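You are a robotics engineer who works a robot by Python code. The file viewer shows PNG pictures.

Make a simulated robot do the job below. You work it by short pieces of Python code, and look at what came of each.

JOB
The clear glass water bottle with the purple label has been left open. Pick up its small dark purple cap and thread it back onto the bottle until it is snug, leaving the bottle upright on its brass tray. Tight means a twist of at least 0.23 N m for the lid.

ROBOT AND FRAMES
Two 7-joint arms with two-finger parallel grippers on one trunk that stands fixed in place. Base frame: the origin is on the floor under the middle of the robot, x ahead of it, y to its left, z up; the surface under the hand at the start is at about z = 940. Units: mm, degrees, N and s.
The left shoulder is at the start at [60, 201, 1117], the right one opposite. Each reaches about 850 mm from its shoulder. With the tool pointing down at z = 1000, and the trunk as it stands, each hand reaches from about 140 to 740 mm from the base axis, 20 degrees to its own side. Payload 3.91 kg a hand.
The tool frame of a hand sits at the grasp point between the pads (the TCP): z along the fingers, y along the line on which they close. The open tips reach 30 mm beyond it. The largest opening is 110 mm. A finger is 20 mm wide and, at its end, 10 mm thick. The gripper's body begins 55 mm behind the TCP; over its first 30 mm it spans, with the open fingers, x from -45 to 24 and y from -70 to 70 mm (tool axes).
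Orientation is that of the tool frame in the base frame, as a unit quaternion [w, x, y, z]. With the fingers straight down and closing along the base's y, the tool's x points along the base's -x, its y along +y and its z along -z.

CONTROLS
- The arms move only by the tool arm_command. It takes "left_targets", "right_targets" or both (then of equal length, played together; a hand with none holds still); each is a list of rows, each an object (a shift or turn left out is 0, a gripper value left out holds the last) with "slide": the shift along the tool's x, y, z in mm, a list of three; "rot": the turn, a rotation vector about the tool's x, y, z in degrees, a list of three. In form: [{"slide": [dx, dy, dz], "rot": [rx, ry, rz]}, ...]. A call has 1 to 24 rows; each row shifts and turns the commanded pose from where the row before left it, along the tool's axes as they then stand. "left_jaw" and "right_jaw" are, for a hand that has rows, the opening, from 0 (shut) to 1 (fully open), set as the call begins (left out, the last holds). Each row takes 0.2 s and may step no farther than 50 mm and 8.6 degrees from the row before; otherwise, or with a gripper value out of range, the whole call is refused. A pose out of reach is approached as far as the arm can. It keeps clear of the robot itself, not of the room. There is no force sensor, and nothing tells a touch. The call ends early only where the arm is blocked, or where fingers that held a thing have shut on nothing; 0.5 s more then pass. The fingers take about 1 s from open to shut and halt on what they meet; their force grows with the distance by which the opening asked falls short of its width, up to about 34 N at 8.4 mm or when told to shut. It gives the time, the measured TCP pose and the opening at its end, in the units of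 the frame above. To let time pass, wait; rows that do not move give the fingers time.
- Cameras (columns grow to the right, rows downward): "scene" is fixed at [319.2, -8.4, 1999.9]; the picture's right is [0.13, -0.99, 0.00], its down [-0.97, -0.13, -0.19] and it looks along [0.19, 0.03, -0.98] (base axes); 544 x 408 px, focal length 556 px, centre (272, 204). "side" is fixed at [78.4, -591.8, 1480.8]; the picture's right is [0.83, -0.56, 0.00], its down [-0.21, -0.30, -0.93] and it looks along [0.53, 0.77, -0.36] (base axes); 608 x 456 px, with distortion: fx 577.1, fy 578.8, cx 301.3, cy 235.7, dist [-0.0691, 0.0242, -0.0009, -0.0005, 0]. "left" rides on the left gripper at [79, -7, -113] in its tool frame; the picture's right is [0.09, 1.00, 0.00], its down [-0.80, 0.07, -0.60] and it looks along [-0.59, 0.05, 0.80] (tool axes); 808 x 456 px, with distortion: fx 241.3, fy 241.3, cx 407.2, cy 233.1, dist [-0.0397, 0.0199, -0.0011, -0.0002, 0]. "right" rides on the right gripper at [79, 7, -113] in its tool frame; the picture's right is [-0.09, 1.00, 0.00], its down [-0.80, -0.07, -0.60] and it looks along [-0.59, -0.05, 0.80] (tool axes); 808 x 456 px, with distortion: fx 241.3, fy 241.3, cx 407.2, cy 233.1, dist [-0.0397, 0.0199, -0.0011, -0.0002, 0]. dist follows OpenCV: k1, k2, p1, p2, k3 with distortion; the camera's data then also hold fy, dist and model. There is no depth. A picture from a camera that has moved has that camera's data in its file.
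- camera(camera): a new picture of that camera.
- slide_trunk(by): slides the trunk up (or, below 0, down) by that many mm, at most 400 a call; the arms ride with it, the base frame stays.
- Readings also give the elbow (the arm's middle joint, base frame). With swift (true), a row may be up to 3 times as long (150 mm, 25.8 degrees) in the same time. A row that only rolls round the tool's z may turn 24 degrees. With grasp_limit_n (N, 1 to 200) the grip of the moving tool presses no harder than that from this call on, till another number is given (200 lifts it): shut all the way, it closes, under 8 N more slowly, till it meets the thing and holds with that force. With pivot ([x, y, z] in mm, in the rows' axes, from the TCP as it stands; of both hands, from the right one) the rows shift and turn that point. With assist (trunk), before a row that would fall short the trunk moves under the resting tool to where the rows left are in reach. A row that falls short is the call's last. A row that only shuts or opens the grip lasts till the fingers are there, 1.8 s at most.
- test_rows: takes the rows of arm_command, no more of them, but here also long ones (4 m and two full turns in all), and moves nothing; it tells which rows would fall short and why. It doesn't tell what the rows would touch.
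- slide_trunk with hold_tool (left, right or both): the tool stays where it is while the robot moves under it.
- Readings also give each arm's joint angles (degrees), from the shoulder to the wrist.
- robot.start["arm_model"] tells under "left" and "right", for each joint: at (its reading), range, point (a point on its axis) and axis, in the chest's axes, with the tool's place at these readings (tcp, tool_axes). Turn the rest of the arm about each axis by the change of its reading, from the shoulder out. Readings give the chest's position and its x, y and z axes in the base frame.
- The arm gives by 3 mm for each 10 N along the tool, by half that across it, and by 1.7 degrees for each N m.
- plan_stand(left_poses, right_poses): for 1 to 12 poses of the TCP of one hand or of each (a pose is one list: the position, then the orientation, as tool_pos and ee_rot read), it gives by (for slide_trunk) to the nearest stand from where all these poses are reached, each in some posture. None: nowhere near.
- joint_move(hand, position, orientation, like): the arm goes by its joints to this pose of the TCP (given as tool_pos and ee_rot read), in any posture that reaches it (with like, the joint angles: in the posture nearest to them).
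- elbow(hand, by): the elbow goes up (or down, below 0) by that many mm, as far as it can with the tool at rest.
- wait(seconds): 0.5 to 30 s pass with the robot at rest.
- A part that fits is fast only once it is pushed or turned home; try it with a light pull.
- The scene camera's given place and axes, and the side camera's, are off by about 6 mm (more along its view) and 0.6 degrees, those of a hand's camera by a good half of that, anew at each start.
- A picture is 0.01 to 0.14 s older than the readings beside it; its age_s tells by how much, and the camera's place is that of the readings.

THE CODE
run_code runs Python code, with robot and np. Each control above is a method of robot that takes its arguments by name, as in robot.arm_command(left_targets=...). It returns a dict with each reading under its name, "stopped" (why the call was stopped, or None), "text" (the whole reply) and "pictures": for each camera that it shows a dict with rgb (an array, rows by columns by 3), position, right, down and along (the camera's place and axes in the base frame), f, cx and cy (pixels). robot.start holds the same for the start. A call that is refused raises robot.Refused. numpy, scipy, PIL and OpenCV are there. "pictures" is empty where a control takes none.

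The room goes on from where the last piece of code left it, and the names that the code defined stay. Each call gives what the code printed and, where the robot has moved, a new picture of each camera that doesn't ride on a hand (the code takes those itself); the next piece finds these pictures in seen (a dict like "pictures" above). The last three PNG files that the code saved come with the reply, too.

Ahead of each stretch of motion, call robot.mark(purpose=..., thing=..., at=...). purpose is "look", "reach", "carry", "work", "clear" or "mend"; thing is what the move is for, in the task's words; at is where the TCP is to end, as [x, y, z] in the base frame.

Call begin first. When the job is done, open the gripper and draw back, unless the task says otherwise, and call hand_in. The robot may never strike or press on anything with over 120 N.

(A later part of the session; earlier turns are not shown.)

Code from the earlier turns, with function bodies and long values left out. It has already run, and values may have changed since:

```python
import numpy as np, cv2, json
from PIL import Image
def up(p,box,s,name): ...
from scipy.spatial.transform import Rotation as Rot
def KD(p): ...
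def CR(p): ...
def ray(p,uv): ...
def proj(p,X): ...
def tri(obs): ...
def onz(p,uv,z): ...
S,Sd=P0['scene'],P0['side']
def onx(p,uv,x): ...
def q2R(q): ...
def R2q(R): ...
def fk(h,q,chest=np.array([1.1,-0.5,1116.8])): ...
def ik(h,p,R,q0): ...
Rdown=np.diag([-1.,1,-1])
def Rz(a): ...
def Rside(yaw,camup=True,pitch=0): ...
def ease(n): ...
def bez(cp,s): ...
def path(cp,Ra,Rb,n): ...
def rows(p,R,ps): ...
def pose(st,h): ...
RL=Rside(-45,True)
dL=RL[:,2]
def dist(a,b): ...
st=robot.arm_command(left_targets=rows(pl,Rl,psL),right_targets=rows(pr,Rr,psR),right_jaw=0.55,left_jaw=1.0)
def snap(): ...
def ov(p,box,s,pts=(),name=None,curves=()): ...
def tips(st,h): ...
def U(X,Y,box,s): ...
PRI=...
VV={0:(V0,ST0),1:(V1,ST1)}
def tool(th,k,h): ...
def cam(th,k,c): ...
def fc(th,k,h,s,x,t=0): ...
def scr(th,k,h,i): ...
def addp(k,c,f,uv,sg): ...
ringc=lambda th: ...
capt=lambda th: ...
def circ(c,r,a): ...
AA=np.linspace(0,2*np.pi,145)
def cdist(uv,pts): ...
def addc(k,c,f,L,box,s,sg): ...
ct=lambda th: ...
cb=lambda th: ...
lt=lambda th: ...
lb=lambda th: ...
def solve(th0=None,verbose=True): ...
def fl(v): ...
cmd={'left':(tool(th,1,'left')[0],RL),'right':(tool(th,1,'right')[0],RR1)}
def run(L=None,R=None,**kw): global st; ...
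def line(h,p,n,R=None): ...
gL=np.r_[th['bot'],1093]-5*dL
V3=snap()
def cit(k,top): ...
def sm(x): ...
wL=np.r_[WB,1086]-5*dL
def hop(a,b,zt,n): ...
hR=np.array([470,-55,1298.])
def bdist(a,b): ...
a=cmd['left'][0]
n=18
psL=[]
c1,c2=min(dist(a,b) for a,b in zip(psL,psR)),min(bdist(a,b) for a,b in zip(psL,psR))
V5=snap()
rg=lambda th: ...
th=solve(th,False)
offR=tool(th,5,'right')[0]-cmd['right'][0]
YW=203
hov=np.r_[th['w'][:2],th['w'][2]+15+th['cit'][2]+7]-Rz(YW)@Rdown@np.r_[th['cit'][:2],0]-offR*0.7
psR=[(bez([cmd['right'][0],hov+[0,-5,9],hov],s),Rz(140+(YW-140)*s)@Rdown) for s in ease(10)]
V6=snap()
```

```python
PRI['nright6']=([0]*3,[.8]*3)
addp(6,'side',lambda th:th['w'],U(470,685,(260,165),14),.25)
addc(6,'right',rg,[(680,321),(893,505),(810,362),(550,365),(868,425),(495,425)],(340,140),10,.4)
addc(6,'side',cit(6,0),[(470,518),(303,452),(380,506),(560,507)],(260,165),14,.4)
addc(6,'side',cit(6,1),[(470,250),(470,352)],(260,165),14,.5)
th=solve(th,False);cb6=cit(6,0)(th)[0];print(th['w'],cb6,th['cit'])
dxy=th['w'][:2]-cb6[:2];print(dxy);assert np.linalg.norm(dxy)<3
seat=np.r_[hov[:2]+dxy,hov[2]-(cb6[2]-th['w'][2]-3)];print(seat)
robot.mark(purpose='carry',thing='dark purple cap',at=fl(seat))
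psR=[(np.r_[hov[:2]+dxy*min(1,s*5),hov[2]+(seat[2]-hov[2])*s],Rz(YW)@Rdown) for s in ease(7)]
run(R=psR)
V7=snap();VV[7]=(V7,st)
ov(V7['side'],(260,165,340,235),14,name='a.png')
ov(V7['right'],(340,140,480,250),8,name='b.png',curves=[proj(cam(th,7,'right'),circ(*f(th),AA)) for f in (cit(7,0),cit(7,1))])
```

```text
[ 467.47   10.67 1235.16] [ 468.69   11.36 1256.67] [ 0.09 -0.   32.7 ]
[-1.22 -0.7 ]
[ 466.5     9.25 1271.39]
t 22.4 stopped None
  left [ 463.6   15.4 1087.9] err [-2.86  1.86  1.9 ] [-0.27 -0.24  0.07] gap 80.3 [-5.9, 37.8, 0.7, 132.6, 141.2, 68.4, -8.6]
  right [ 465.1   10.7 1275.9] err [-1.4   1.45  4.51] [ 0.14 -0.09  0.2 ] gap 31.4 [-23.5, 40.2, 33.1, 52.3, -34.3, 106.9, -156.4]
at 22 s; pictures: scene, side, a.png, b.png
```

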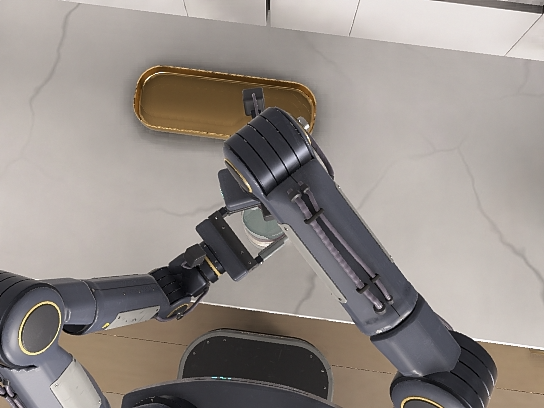

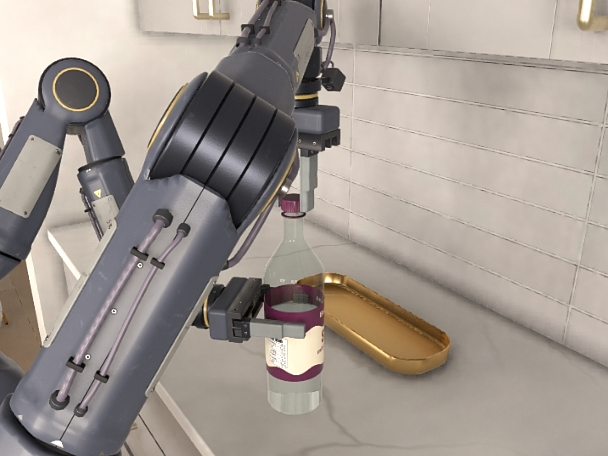

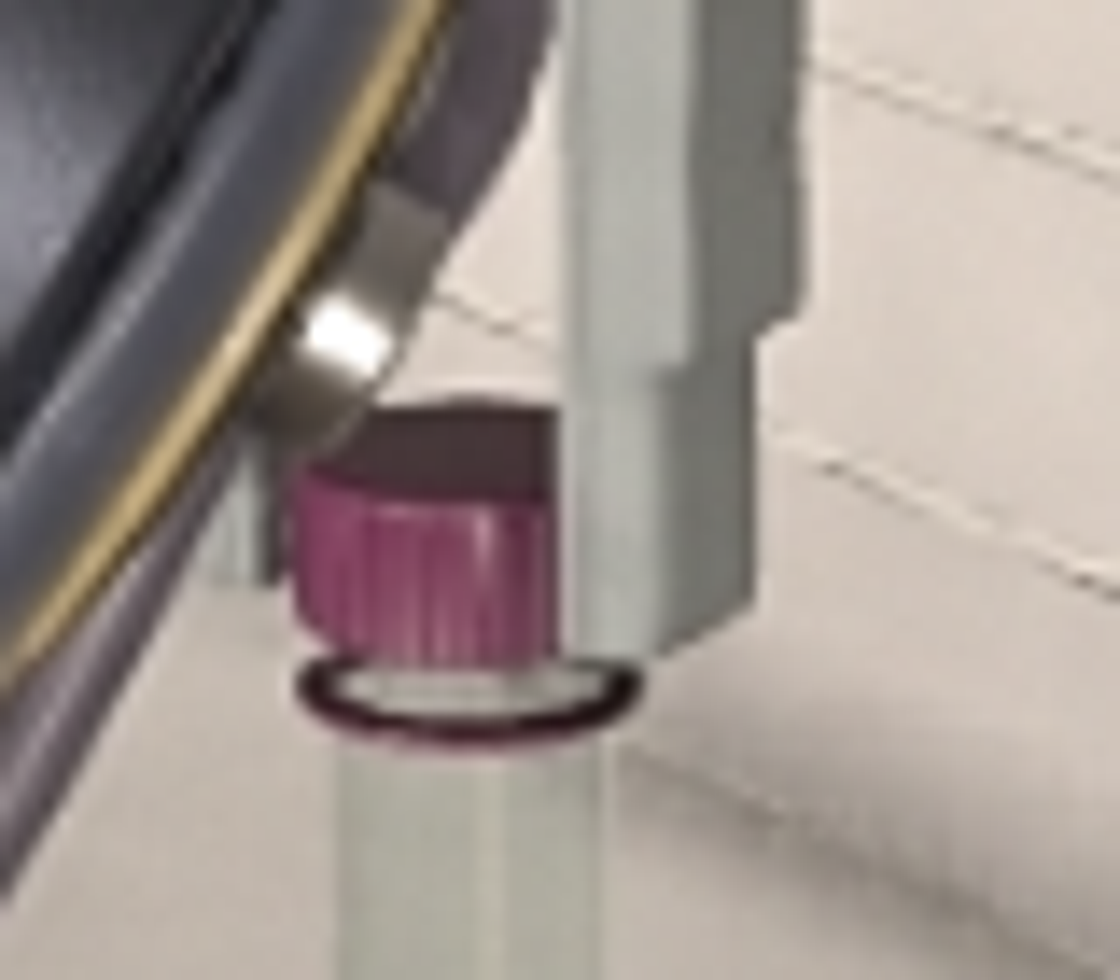

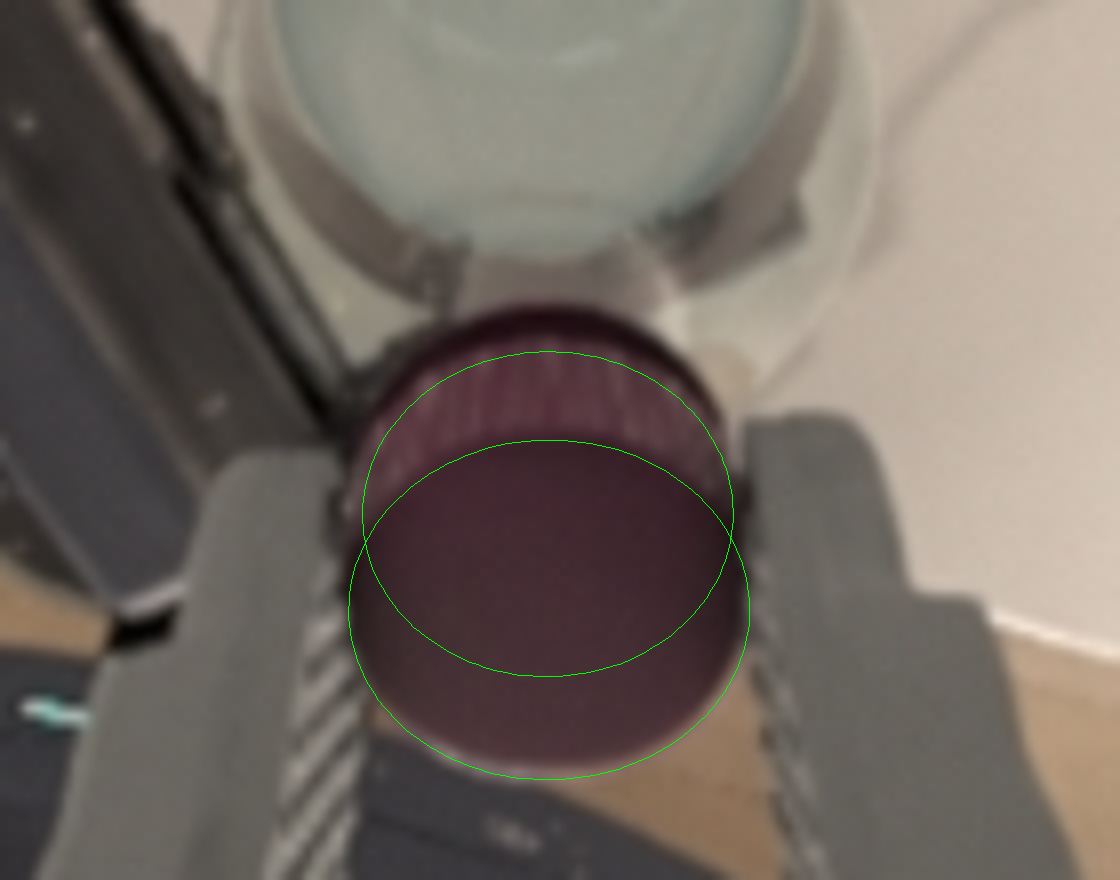

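```python
yaw=YW
def turn(deg,dz=0,step=18):
    global yaw
    n=int(np.ceil(abs(deg)/step));p=cmd['right'][0]
    ps=[(p+[0,0,dz*i/n],Rz(yaw-deg*i/n)@Rdown) for i in range(1,n+1)]
    run(R=ps);yaw-=deg
def look(k):
    V=snap();VV[k]=(V,st)
    ov(V['side'],(260,165,340,235),10,name='a.png')
    ov(V['right'],(340,140,480,250),8,name='b.png',curves=[proj(cam(th,k,'right'),circ(*f(th),AA)) for f in (cit(k,1),)])
    ov(V['left'],(300,130,520,270),4,name='c.png')
robot.mark(purpose='work',thing='dark purple cap',at=fl(seat))
turn(216);look(8)
```

```text
t 25.3 stopped None
  left [ 464.2   15.4 1088.5] err [-2.26  1.86  2.5 ] [-0.26 -0.42 -0.15] gap 80.3 [-5.8, 37.8, 0.7, 132.6, 141.0, 68.7, -8.8]
  right [ 466.2   10.4 1272.8] err [-0.3   1.15  1.41] [ 0.07 -0.35  0.37] gap 31.4 [-42.3, 37.3, -7.5, 53.0, -12.0, 101.2, 47.3]
at 25 s; pictures: scene, side, a.png, b.png, c.png
```

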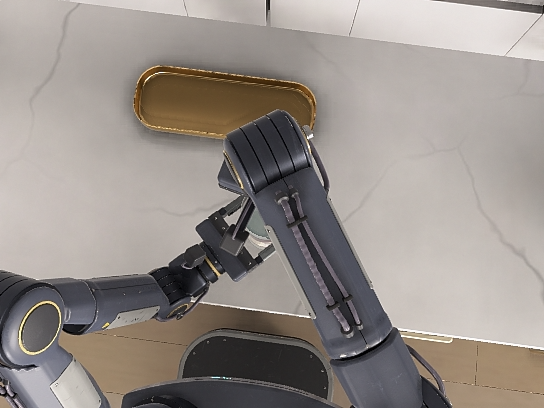

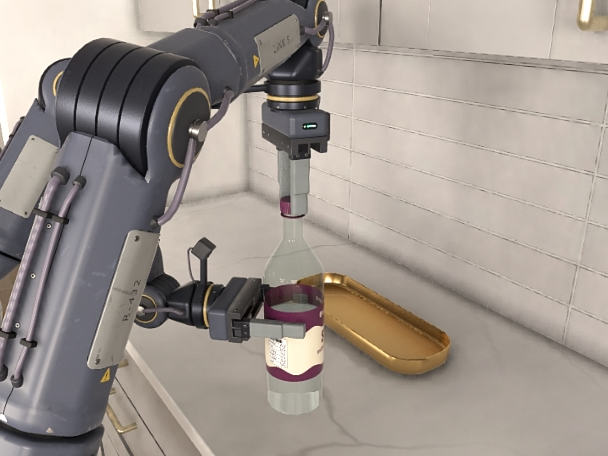

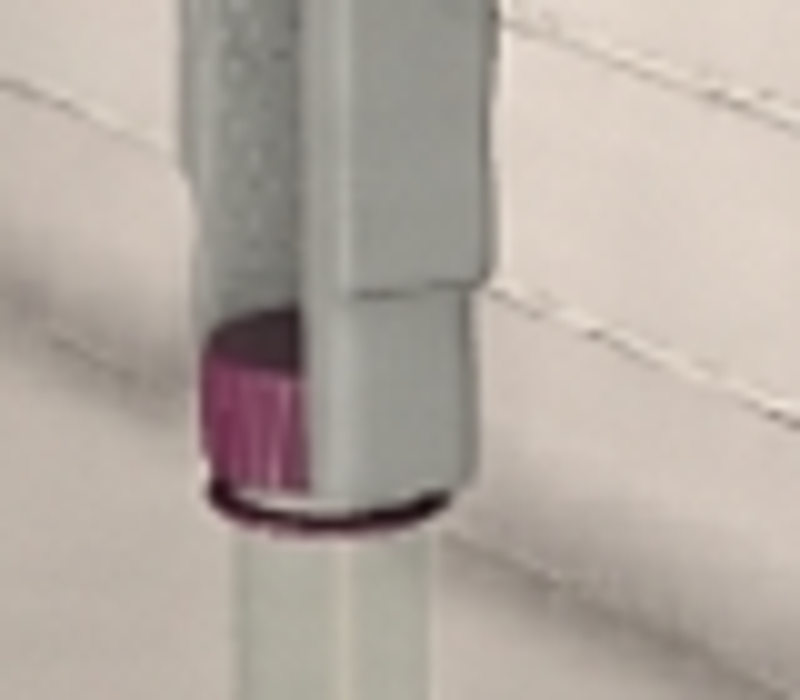

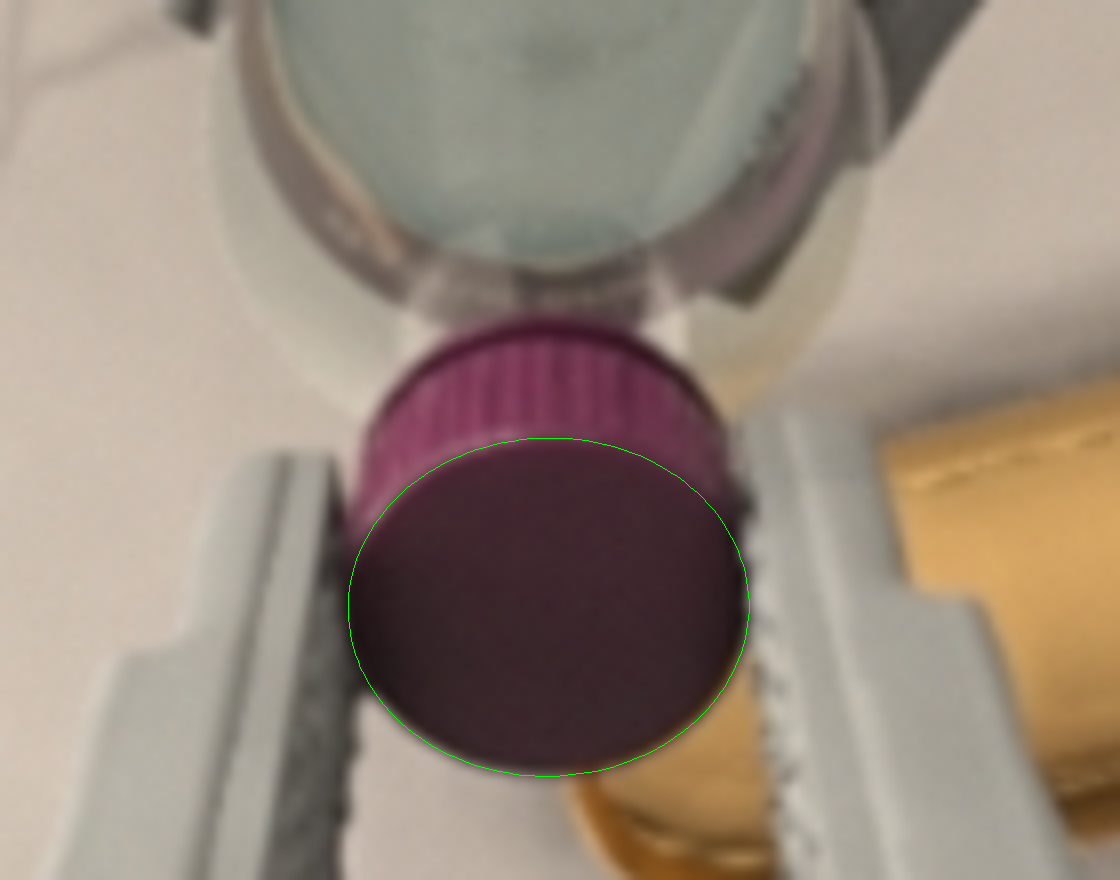

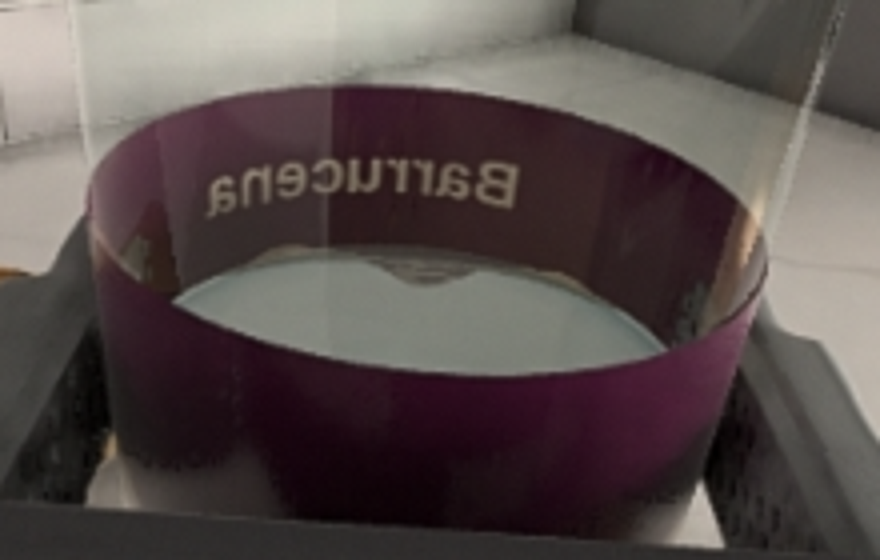

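```python
print(st["right joints allow a turn about the tool's z of"],st['right_elbow'])
turn(108,dz=-1.3,step=15);look(9)
print(st["right joints allow a turn about the tool's z of"],st['right_elbow'])
```

```text
[140.0, -230.0] [208.7, -165.0, 1417.5]
t 27.2 stopped None
  left [ 463.8   13.8 1089.1] err [-2.66  0.26  3.1 ] [-0.16 -0.37 -1.13] gap 80.5 [-5.6, 37.8, 0.6, 132.2, 139.7, 68.2, -8.2]
  right [ 466.2   10.5 1271.8] err [-0.3   1.25  1.71] [-0.13 -0.47  1.  ] gap 31.8 [-52.3, 39.2, -29.0, 53.5, -0.1, 100.1, 147.6]
[30.0, -340.0] [191.8, -130.4, 1420.5]
at 27 s; pictures: scene, side, a.png, b.png, c.png
```

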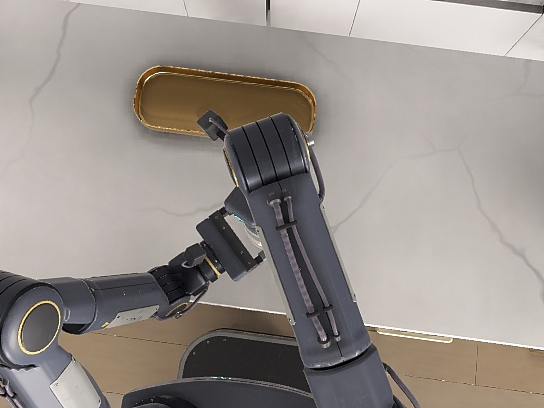

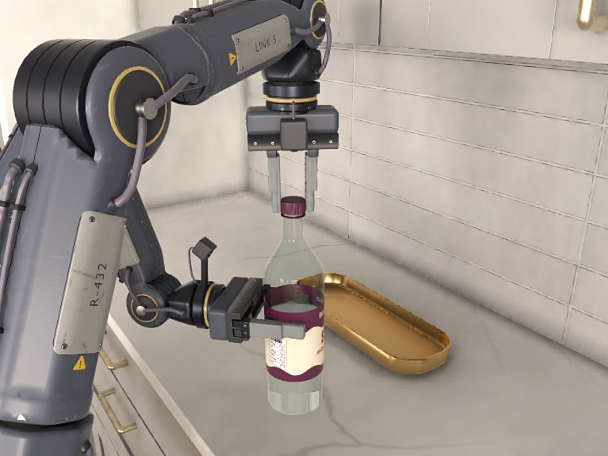

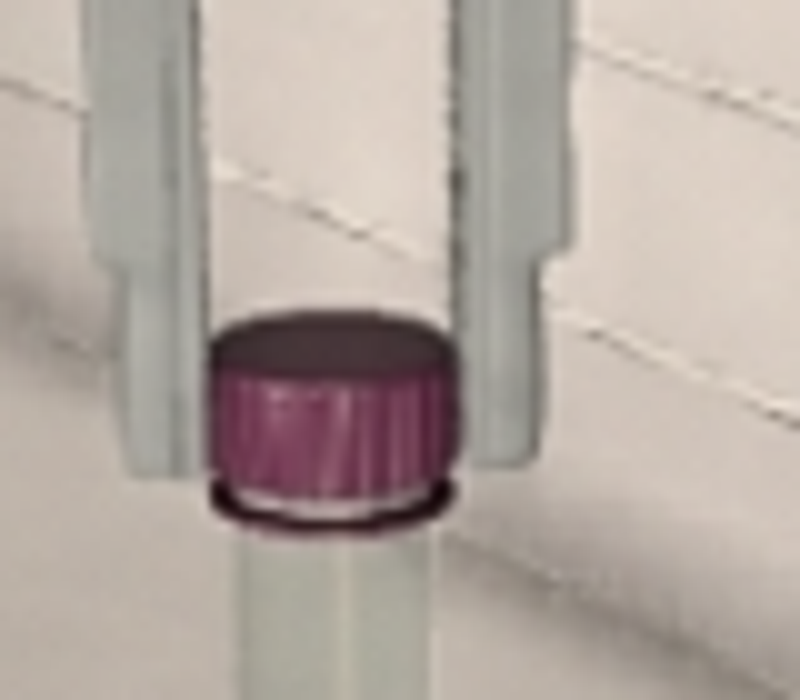

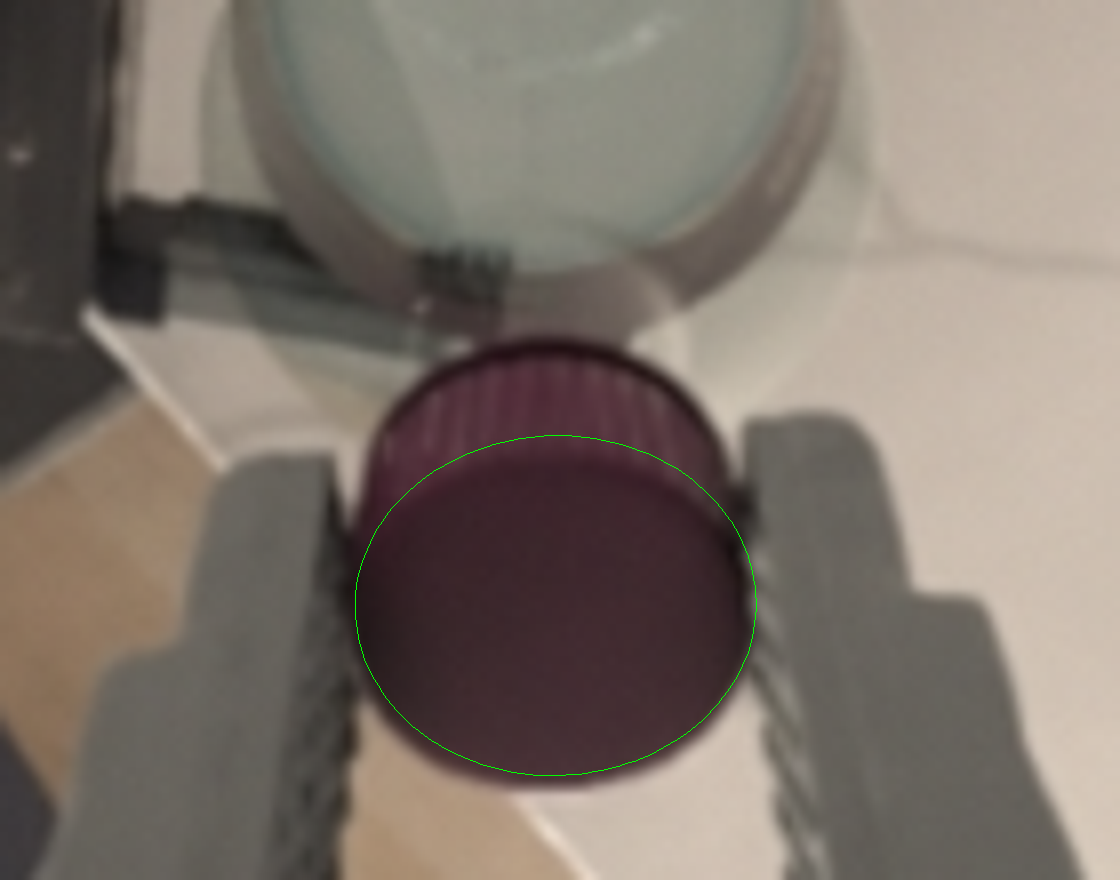

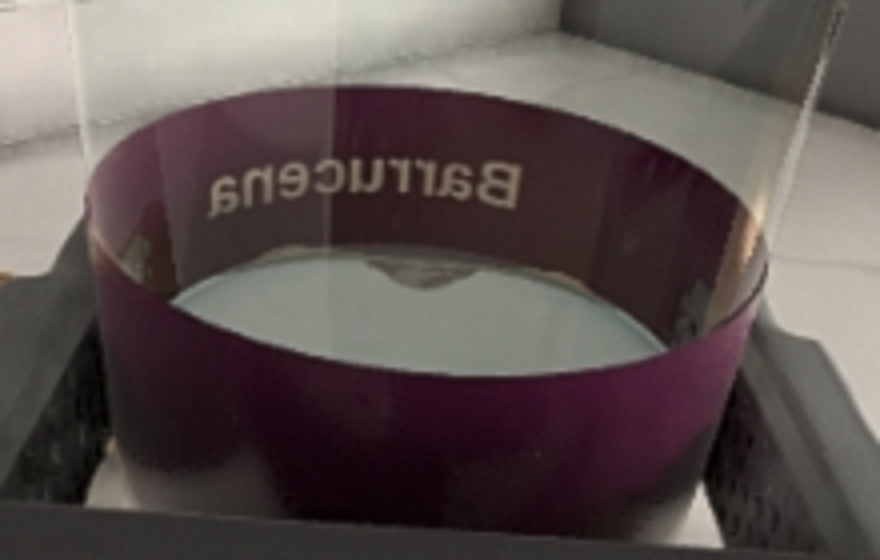

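```python
def camrot(pa,pb):
    a=cv2.cvtColor(pa['rgb'],cv2.COLOR_RGB2GRAY);b=cv2.cvtColor(pb['rgb'],cv2.COLOR_RGB2GRAY)
    m=np.zeros_like(a);m[5:240,630:800]=255;m[5:150,250:310]=255;m[2:60,365:405]=255
    f=cv2.goodFeaturesToTrack(a,80,.03,5,mask=m);g,s,_=cv2.calcOpticalFlowPyrLK(a,b,f,None,winSize=(21,21))
    A=np.array([ray(pa,x)[1] for x in f[s==1]]);Bv=np.array([ray(pa,x)[1] for x in g[s==1]])
    for _ in range(3):
        r,_e=Rot.align_vectors(A,Bv);e=np.linalg.norm(A-r.apply(Bv),axis=1);k=e<=np.percentile(e,85);A,Bv=A[k],Bv[k]
    return r.as_rotvec(degrees=True)
for k in (7,8,9):
    r=camrot(VV[6][0]['left'],VV[k][0]['left']);print(k,r,'torque',round(-r[2]/1.7,2))
ims=[ov(VV[k][0]['side'],(272,185,316,228),12) for k in (5,7,9)]
im=Image.new('RGB',(sum(i.width for i in ims),ims[0].height))
for j,i in enumerate(ims): im.paste(i,(j*i.width,0))
im.save('a.png')
```

```text
7 [-0.02  0.05  0.  ] torque -0.0
8 [-0.05 -0.15 -0.11] torque 0.07
9 [ 0.1  -0.3  -0.95] torque 0.56
at 27 s; pictures: a.png
```

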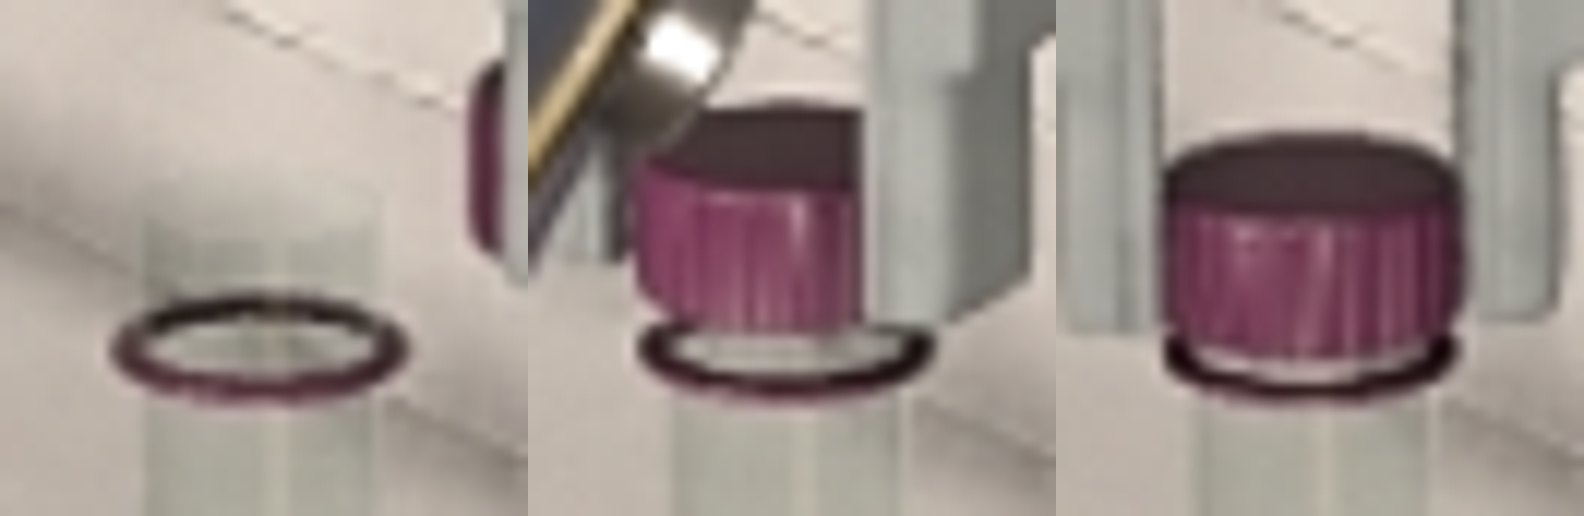

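```python
outR=np.array([400,-140,1310.]);p,Rc=cmd['right']
psR=path([p,p+[-5,-10,42],outR],Rc,Rc,8)
t=robot.test_rows(right_targets=rows(p,Rc,psR))['text'];print(t);assert 'every row' in t
robot.mark(purpose='clear',thing='dark purple cap',at=fl(outR))
run(R=[cmd['right']],right_jaw=0.6)
run(R=psR);look(10)
print(camrot(VV[6][0]['left'],VV[10][0]['left']))
```

```text
every row is in reach
t 28.2 stopped None
  left [ 464.2   16.1 1088.4] err [-2.26  2.56  2.4 ] [-0.14 -0.12 -0.15] gap 80.5 [-5.9, 37.8, 0.7, 132.5, 141.0, 68.2, -8.5]
  right [ 466.    10.7 1269.9] err [-0.5   1.45 -0.19] [-0.09 -0.31 -0.02] gap 65.6 [-52.4, 39.3, -29.2, 53.8, 0.0, 100.0, 148.5]
t 30.2 stopped None
  left [ 464.1   16.1 1088.4] err [-2.36  2.56  2.4 ] [-0.32 -0.13 -0.33] gap 80.5 [-5.8, 37.8, 0.7, 132.5, 141.0, 68.3, -8.5]
  right [ 398.9 -138.3 1311.5] err [-1.1  1.7  1.5] [-0.03 -0.41 -0.08] gap 65.6 [-55.2, 15.0, -33.3, 72.1, -10.8, 102.4, 141.6]
[ 0.    0.04 -0.07]
at 30 s; pictures: scene, side, a.png, b.png, c.png
```

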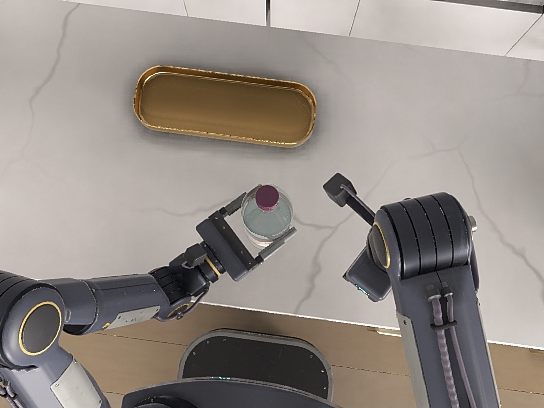

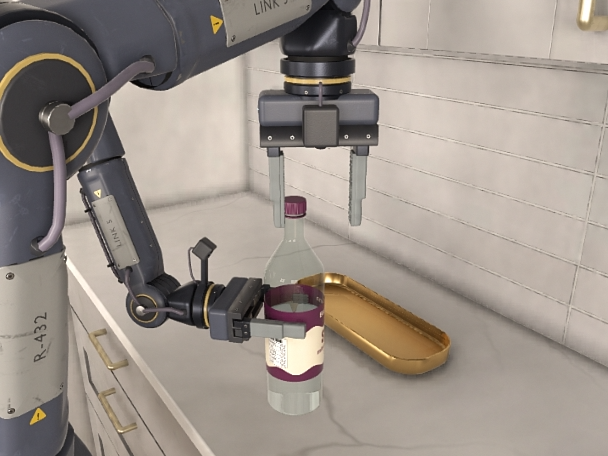

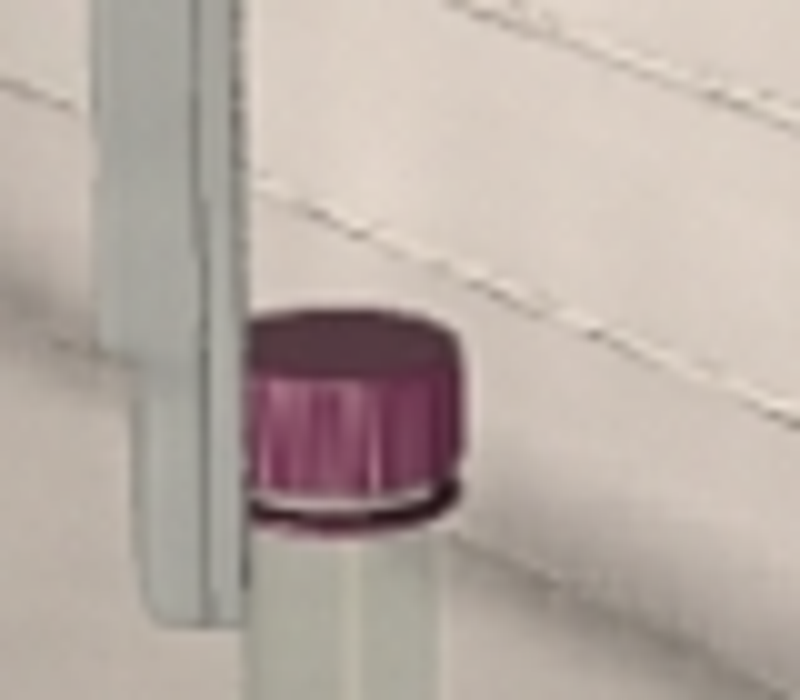

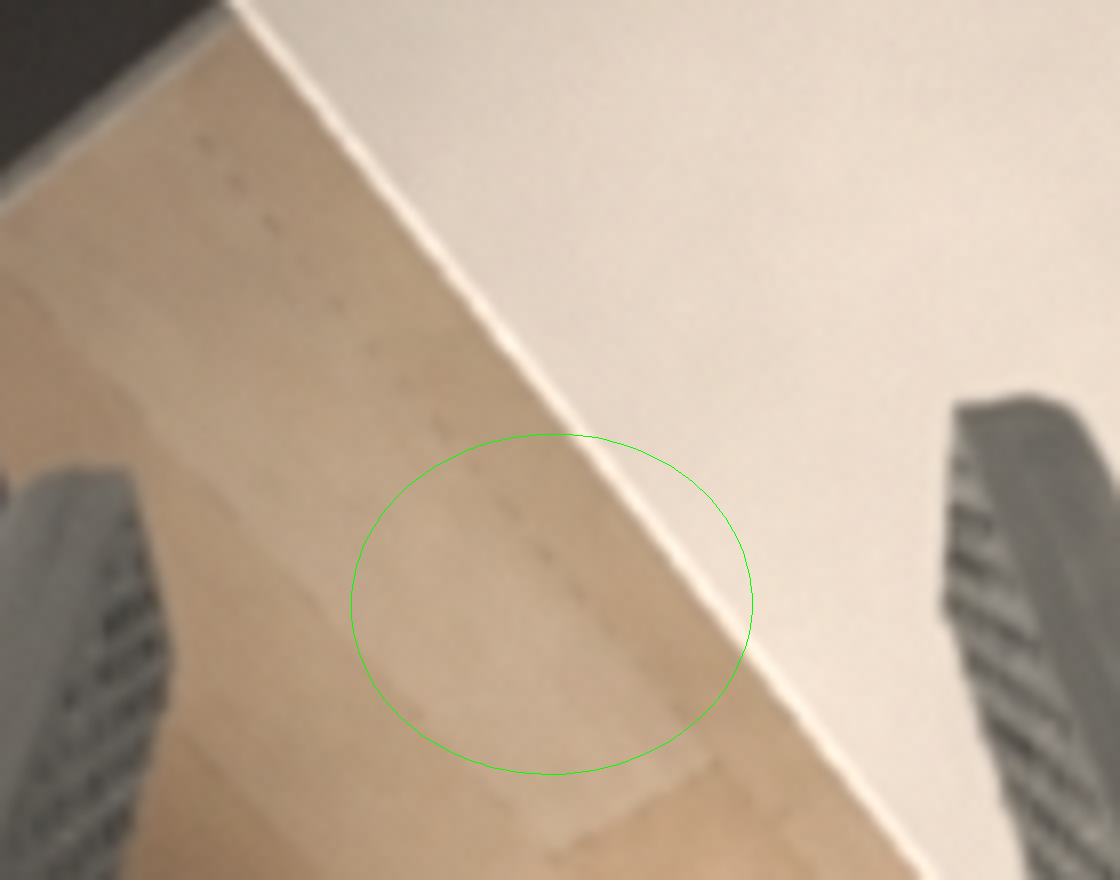

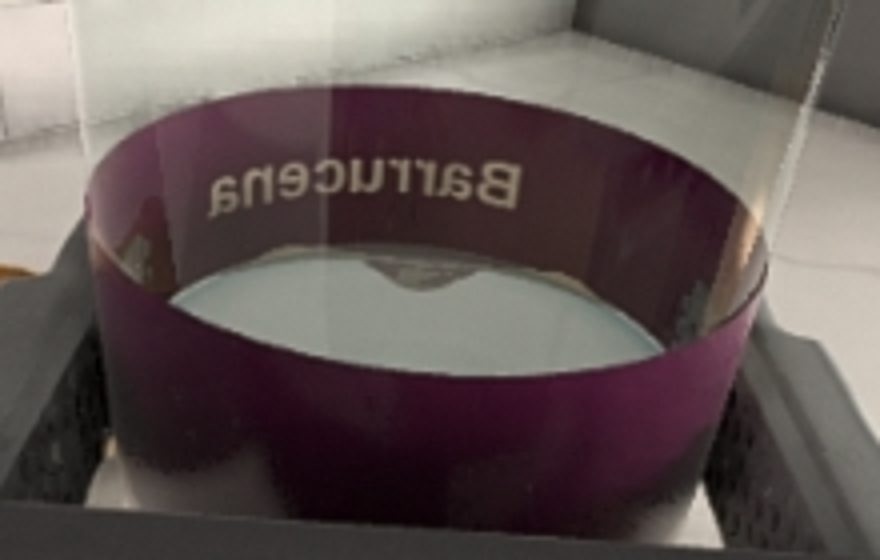

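```python
back=gL+[0,0,-0.7]
psL=hop(cmd['left'][0],back,1141,22)
t=robot.test_rows(left_targets=rows(*cmd['left'],psL))['text'];print(t);assert 'every row' in t
robot.mark(purpose='carry',thing='glass water bottle',at=fl(back))
run(L=psL)
V11=snap();VV[11]=(V11,st)
def pair(a,b,box,s,name):
    x,y=ov(a,box,s),ov(b,box,s);im=Image.new('RGB',(2*x.width,x.height));im.paste(x,(0,0));im.paste(y,(x.width,0));im.save(name)
pair(V3['side'],V11['side'],(350,155,460,385),4,'a.png');pair(V3['scene'],V11['scene'],(200,25,330,160),5,'b.png')
```

```text
every row is in reach
t 34.9 stopped None
  left [ 692.4   41.8 1094. ] err [-0.76  1.56  1.7 ] [ 0.19 -0.17  0.03] gap 80.5 [-0.4, 53.2, 0.9, 83.6, 118.3, 47.8, 23.2]
  right [ 399.8 -137.4 1310.5] err [-0.2  2.6  0.5] [-0.09 -0.31 -0.08] gap 65.6 [-55.4, 14.9, -33.2, 72.1, -10.9, 102.5, 141.8]
at 35 s; pictures: scene, side, a.png, b.png
```

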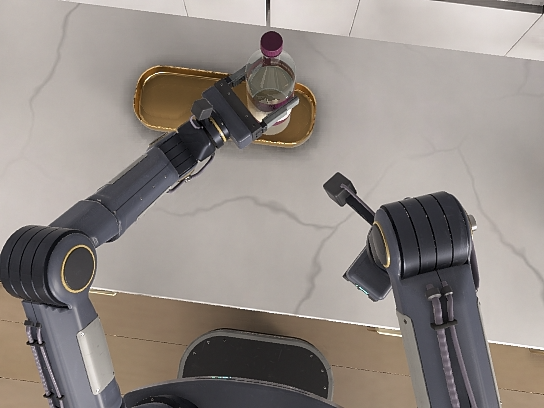

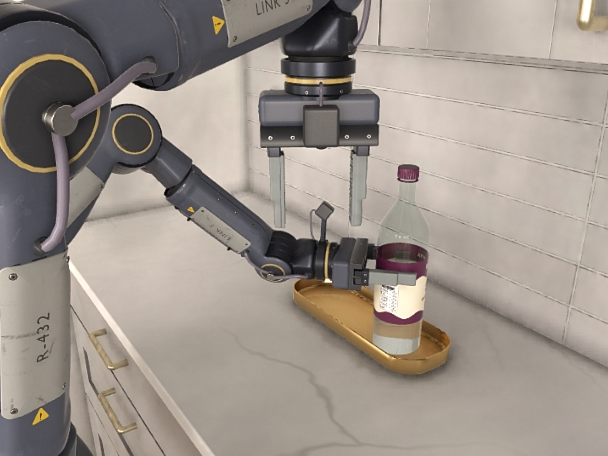

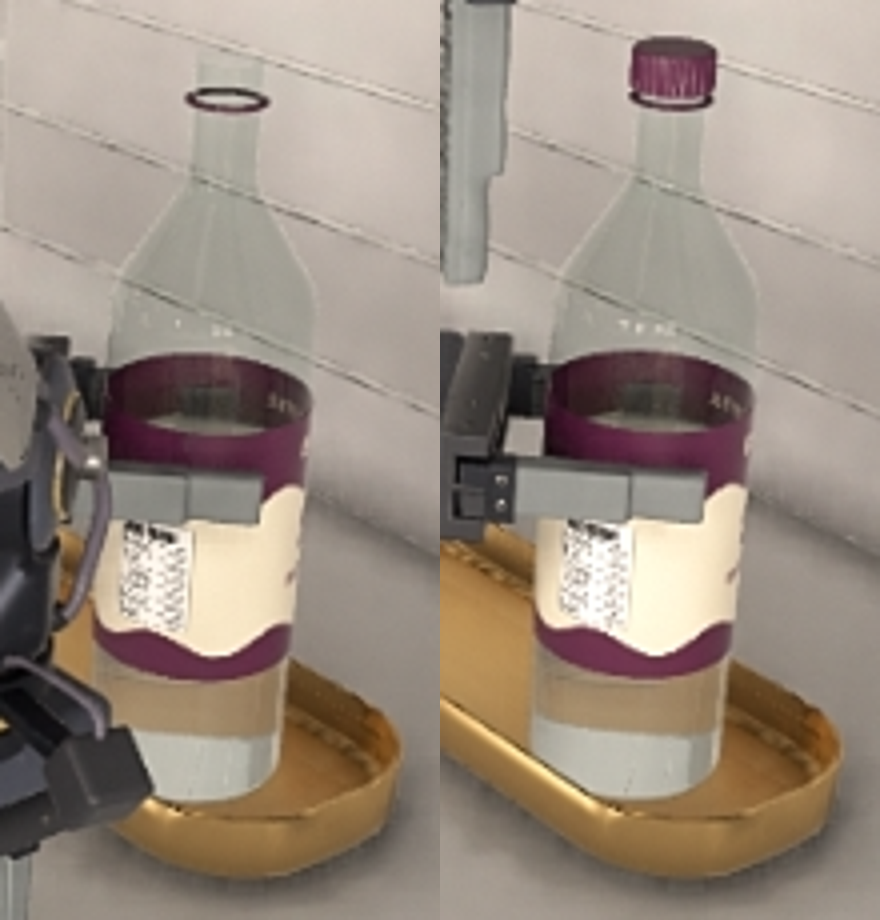

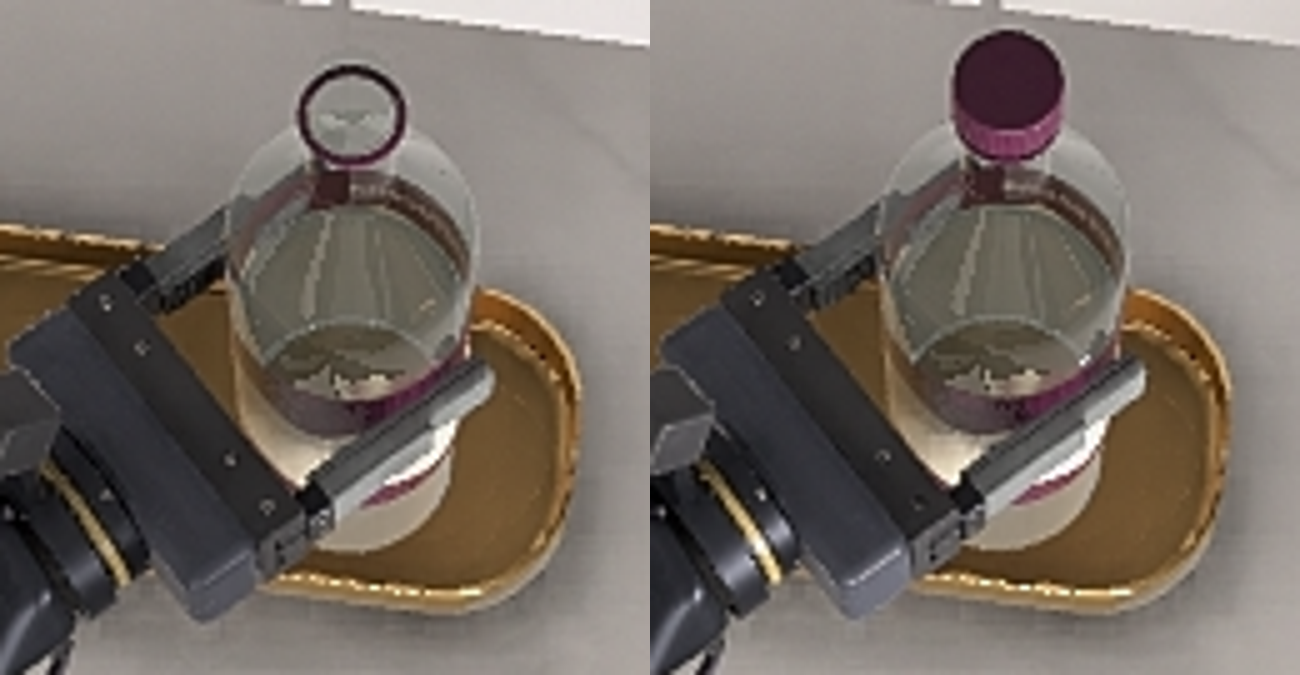

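```python
outL=back-170*dL+[0,0,25]
robot.mark(purpose='clear',thing='glass water bottle',at=fl(outL))
run(L=[cmd['left']],left_jaw=1.0)
assert st['left_finger_gap']>105
run(L=line('left',outL,8))
V12=snap()
pair(Sd,V12['side'],(350,155,460,385),4,'a.png');pair(S,V12['scene'],(120,25,330,160),4,'b.png');up(V12['left'],(0,0,808,456),1,'c.png')
```

```text
t 36.1 stopped None
  left [ 692.4   41.9 1094. ] err [-0.76  1.66  1.7 ] [ 0.07 -0.03 -0.15] gap 110.0 [-0.3, 53.4, 0.9, 83.3, 118.1, 47.7, 23.5]
  right [ 399.3 -137.4 1310.3] err [-0.7  2.6  0.3] [-0.09 -0.31 -0.08] gap 65.6 [-55.3, 15.0, -33.3, 72.1, -10.8, 102.5, 141.7]
t 38.0 stopped None
  left [ 570.   163.9 1116.7] err [-2.95  3.45 -0.6 ] [ 0.11  0.04 -0.33] gap 110.0 [12.7, 33.1, -3.3, 108.8, 107.3, 61.2, 23.6]
  right [ 399.4 -137.  1310.5] err [-0.6  3.   0.5] [-0.09 -0.31 -0.08] gap 65.6 [-55.2, 15.1, -33.3, 71.9, -10.8, 102.5, 141.6]
at 38 s; pictures: scene, side, a.png, b.png, c.png
```

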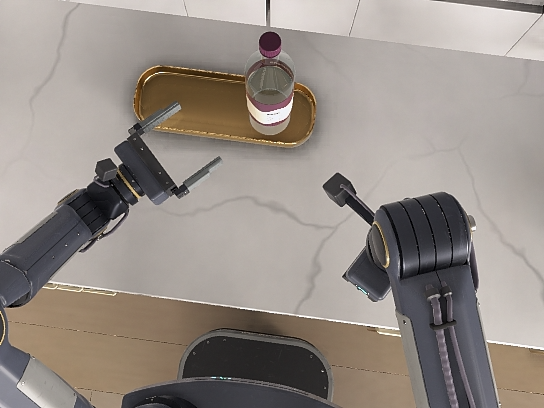

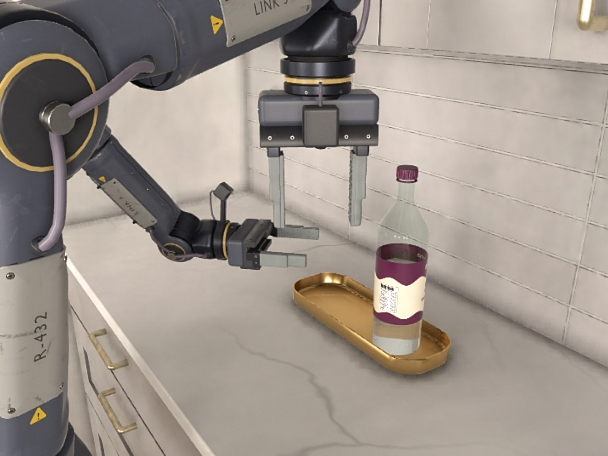

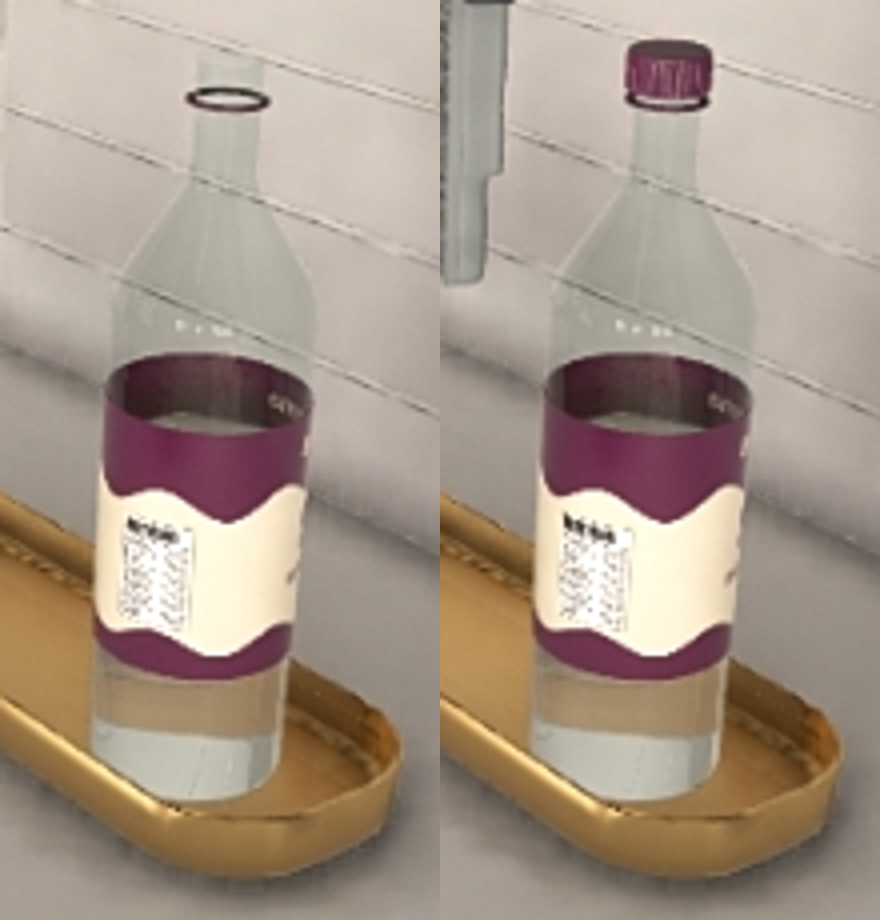

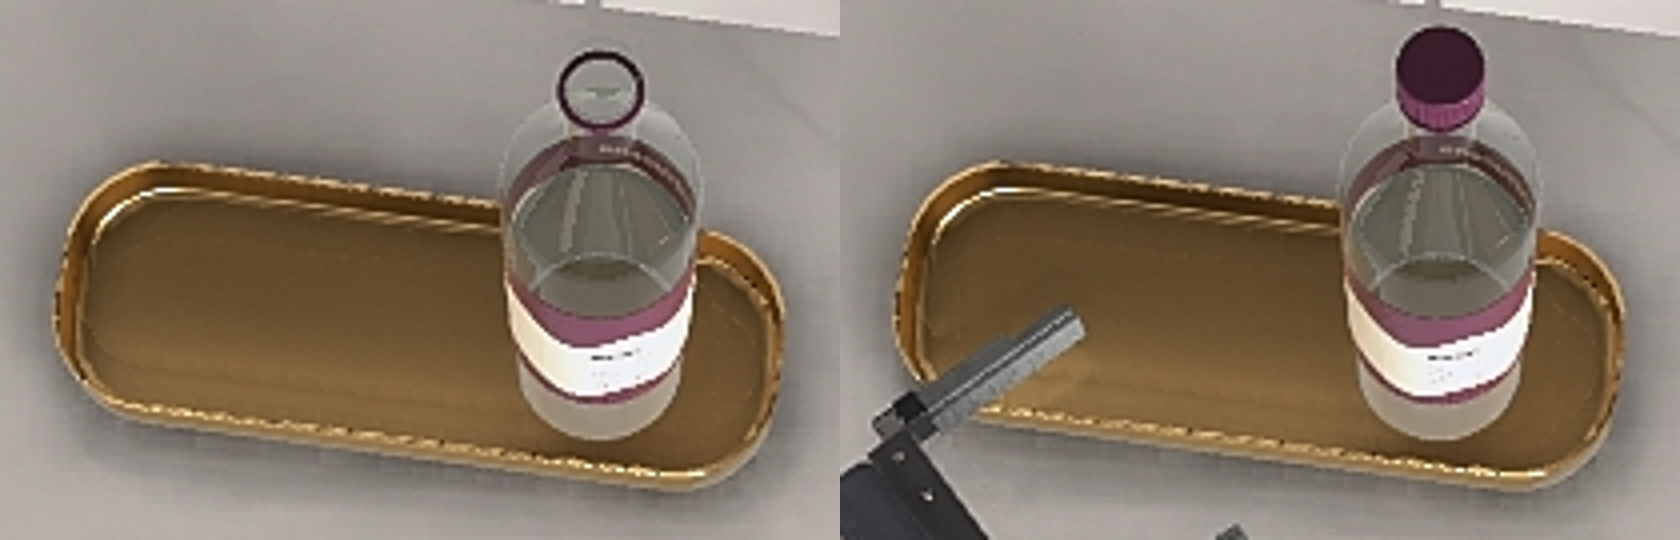

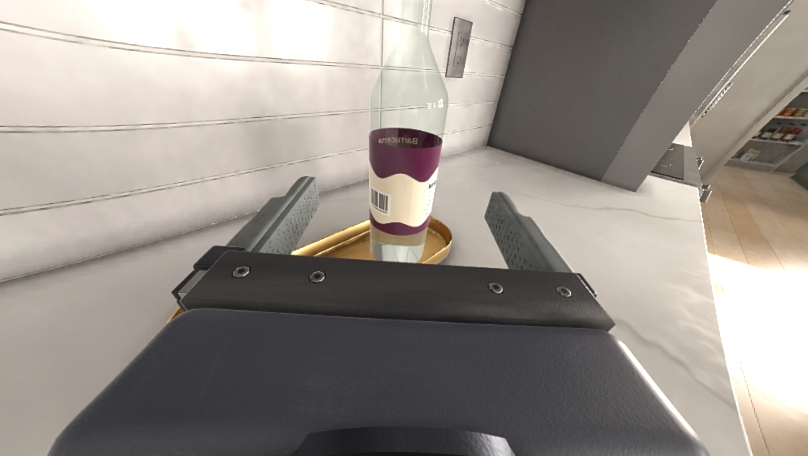

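Request:
hand_in()

```text
Handed in.
```

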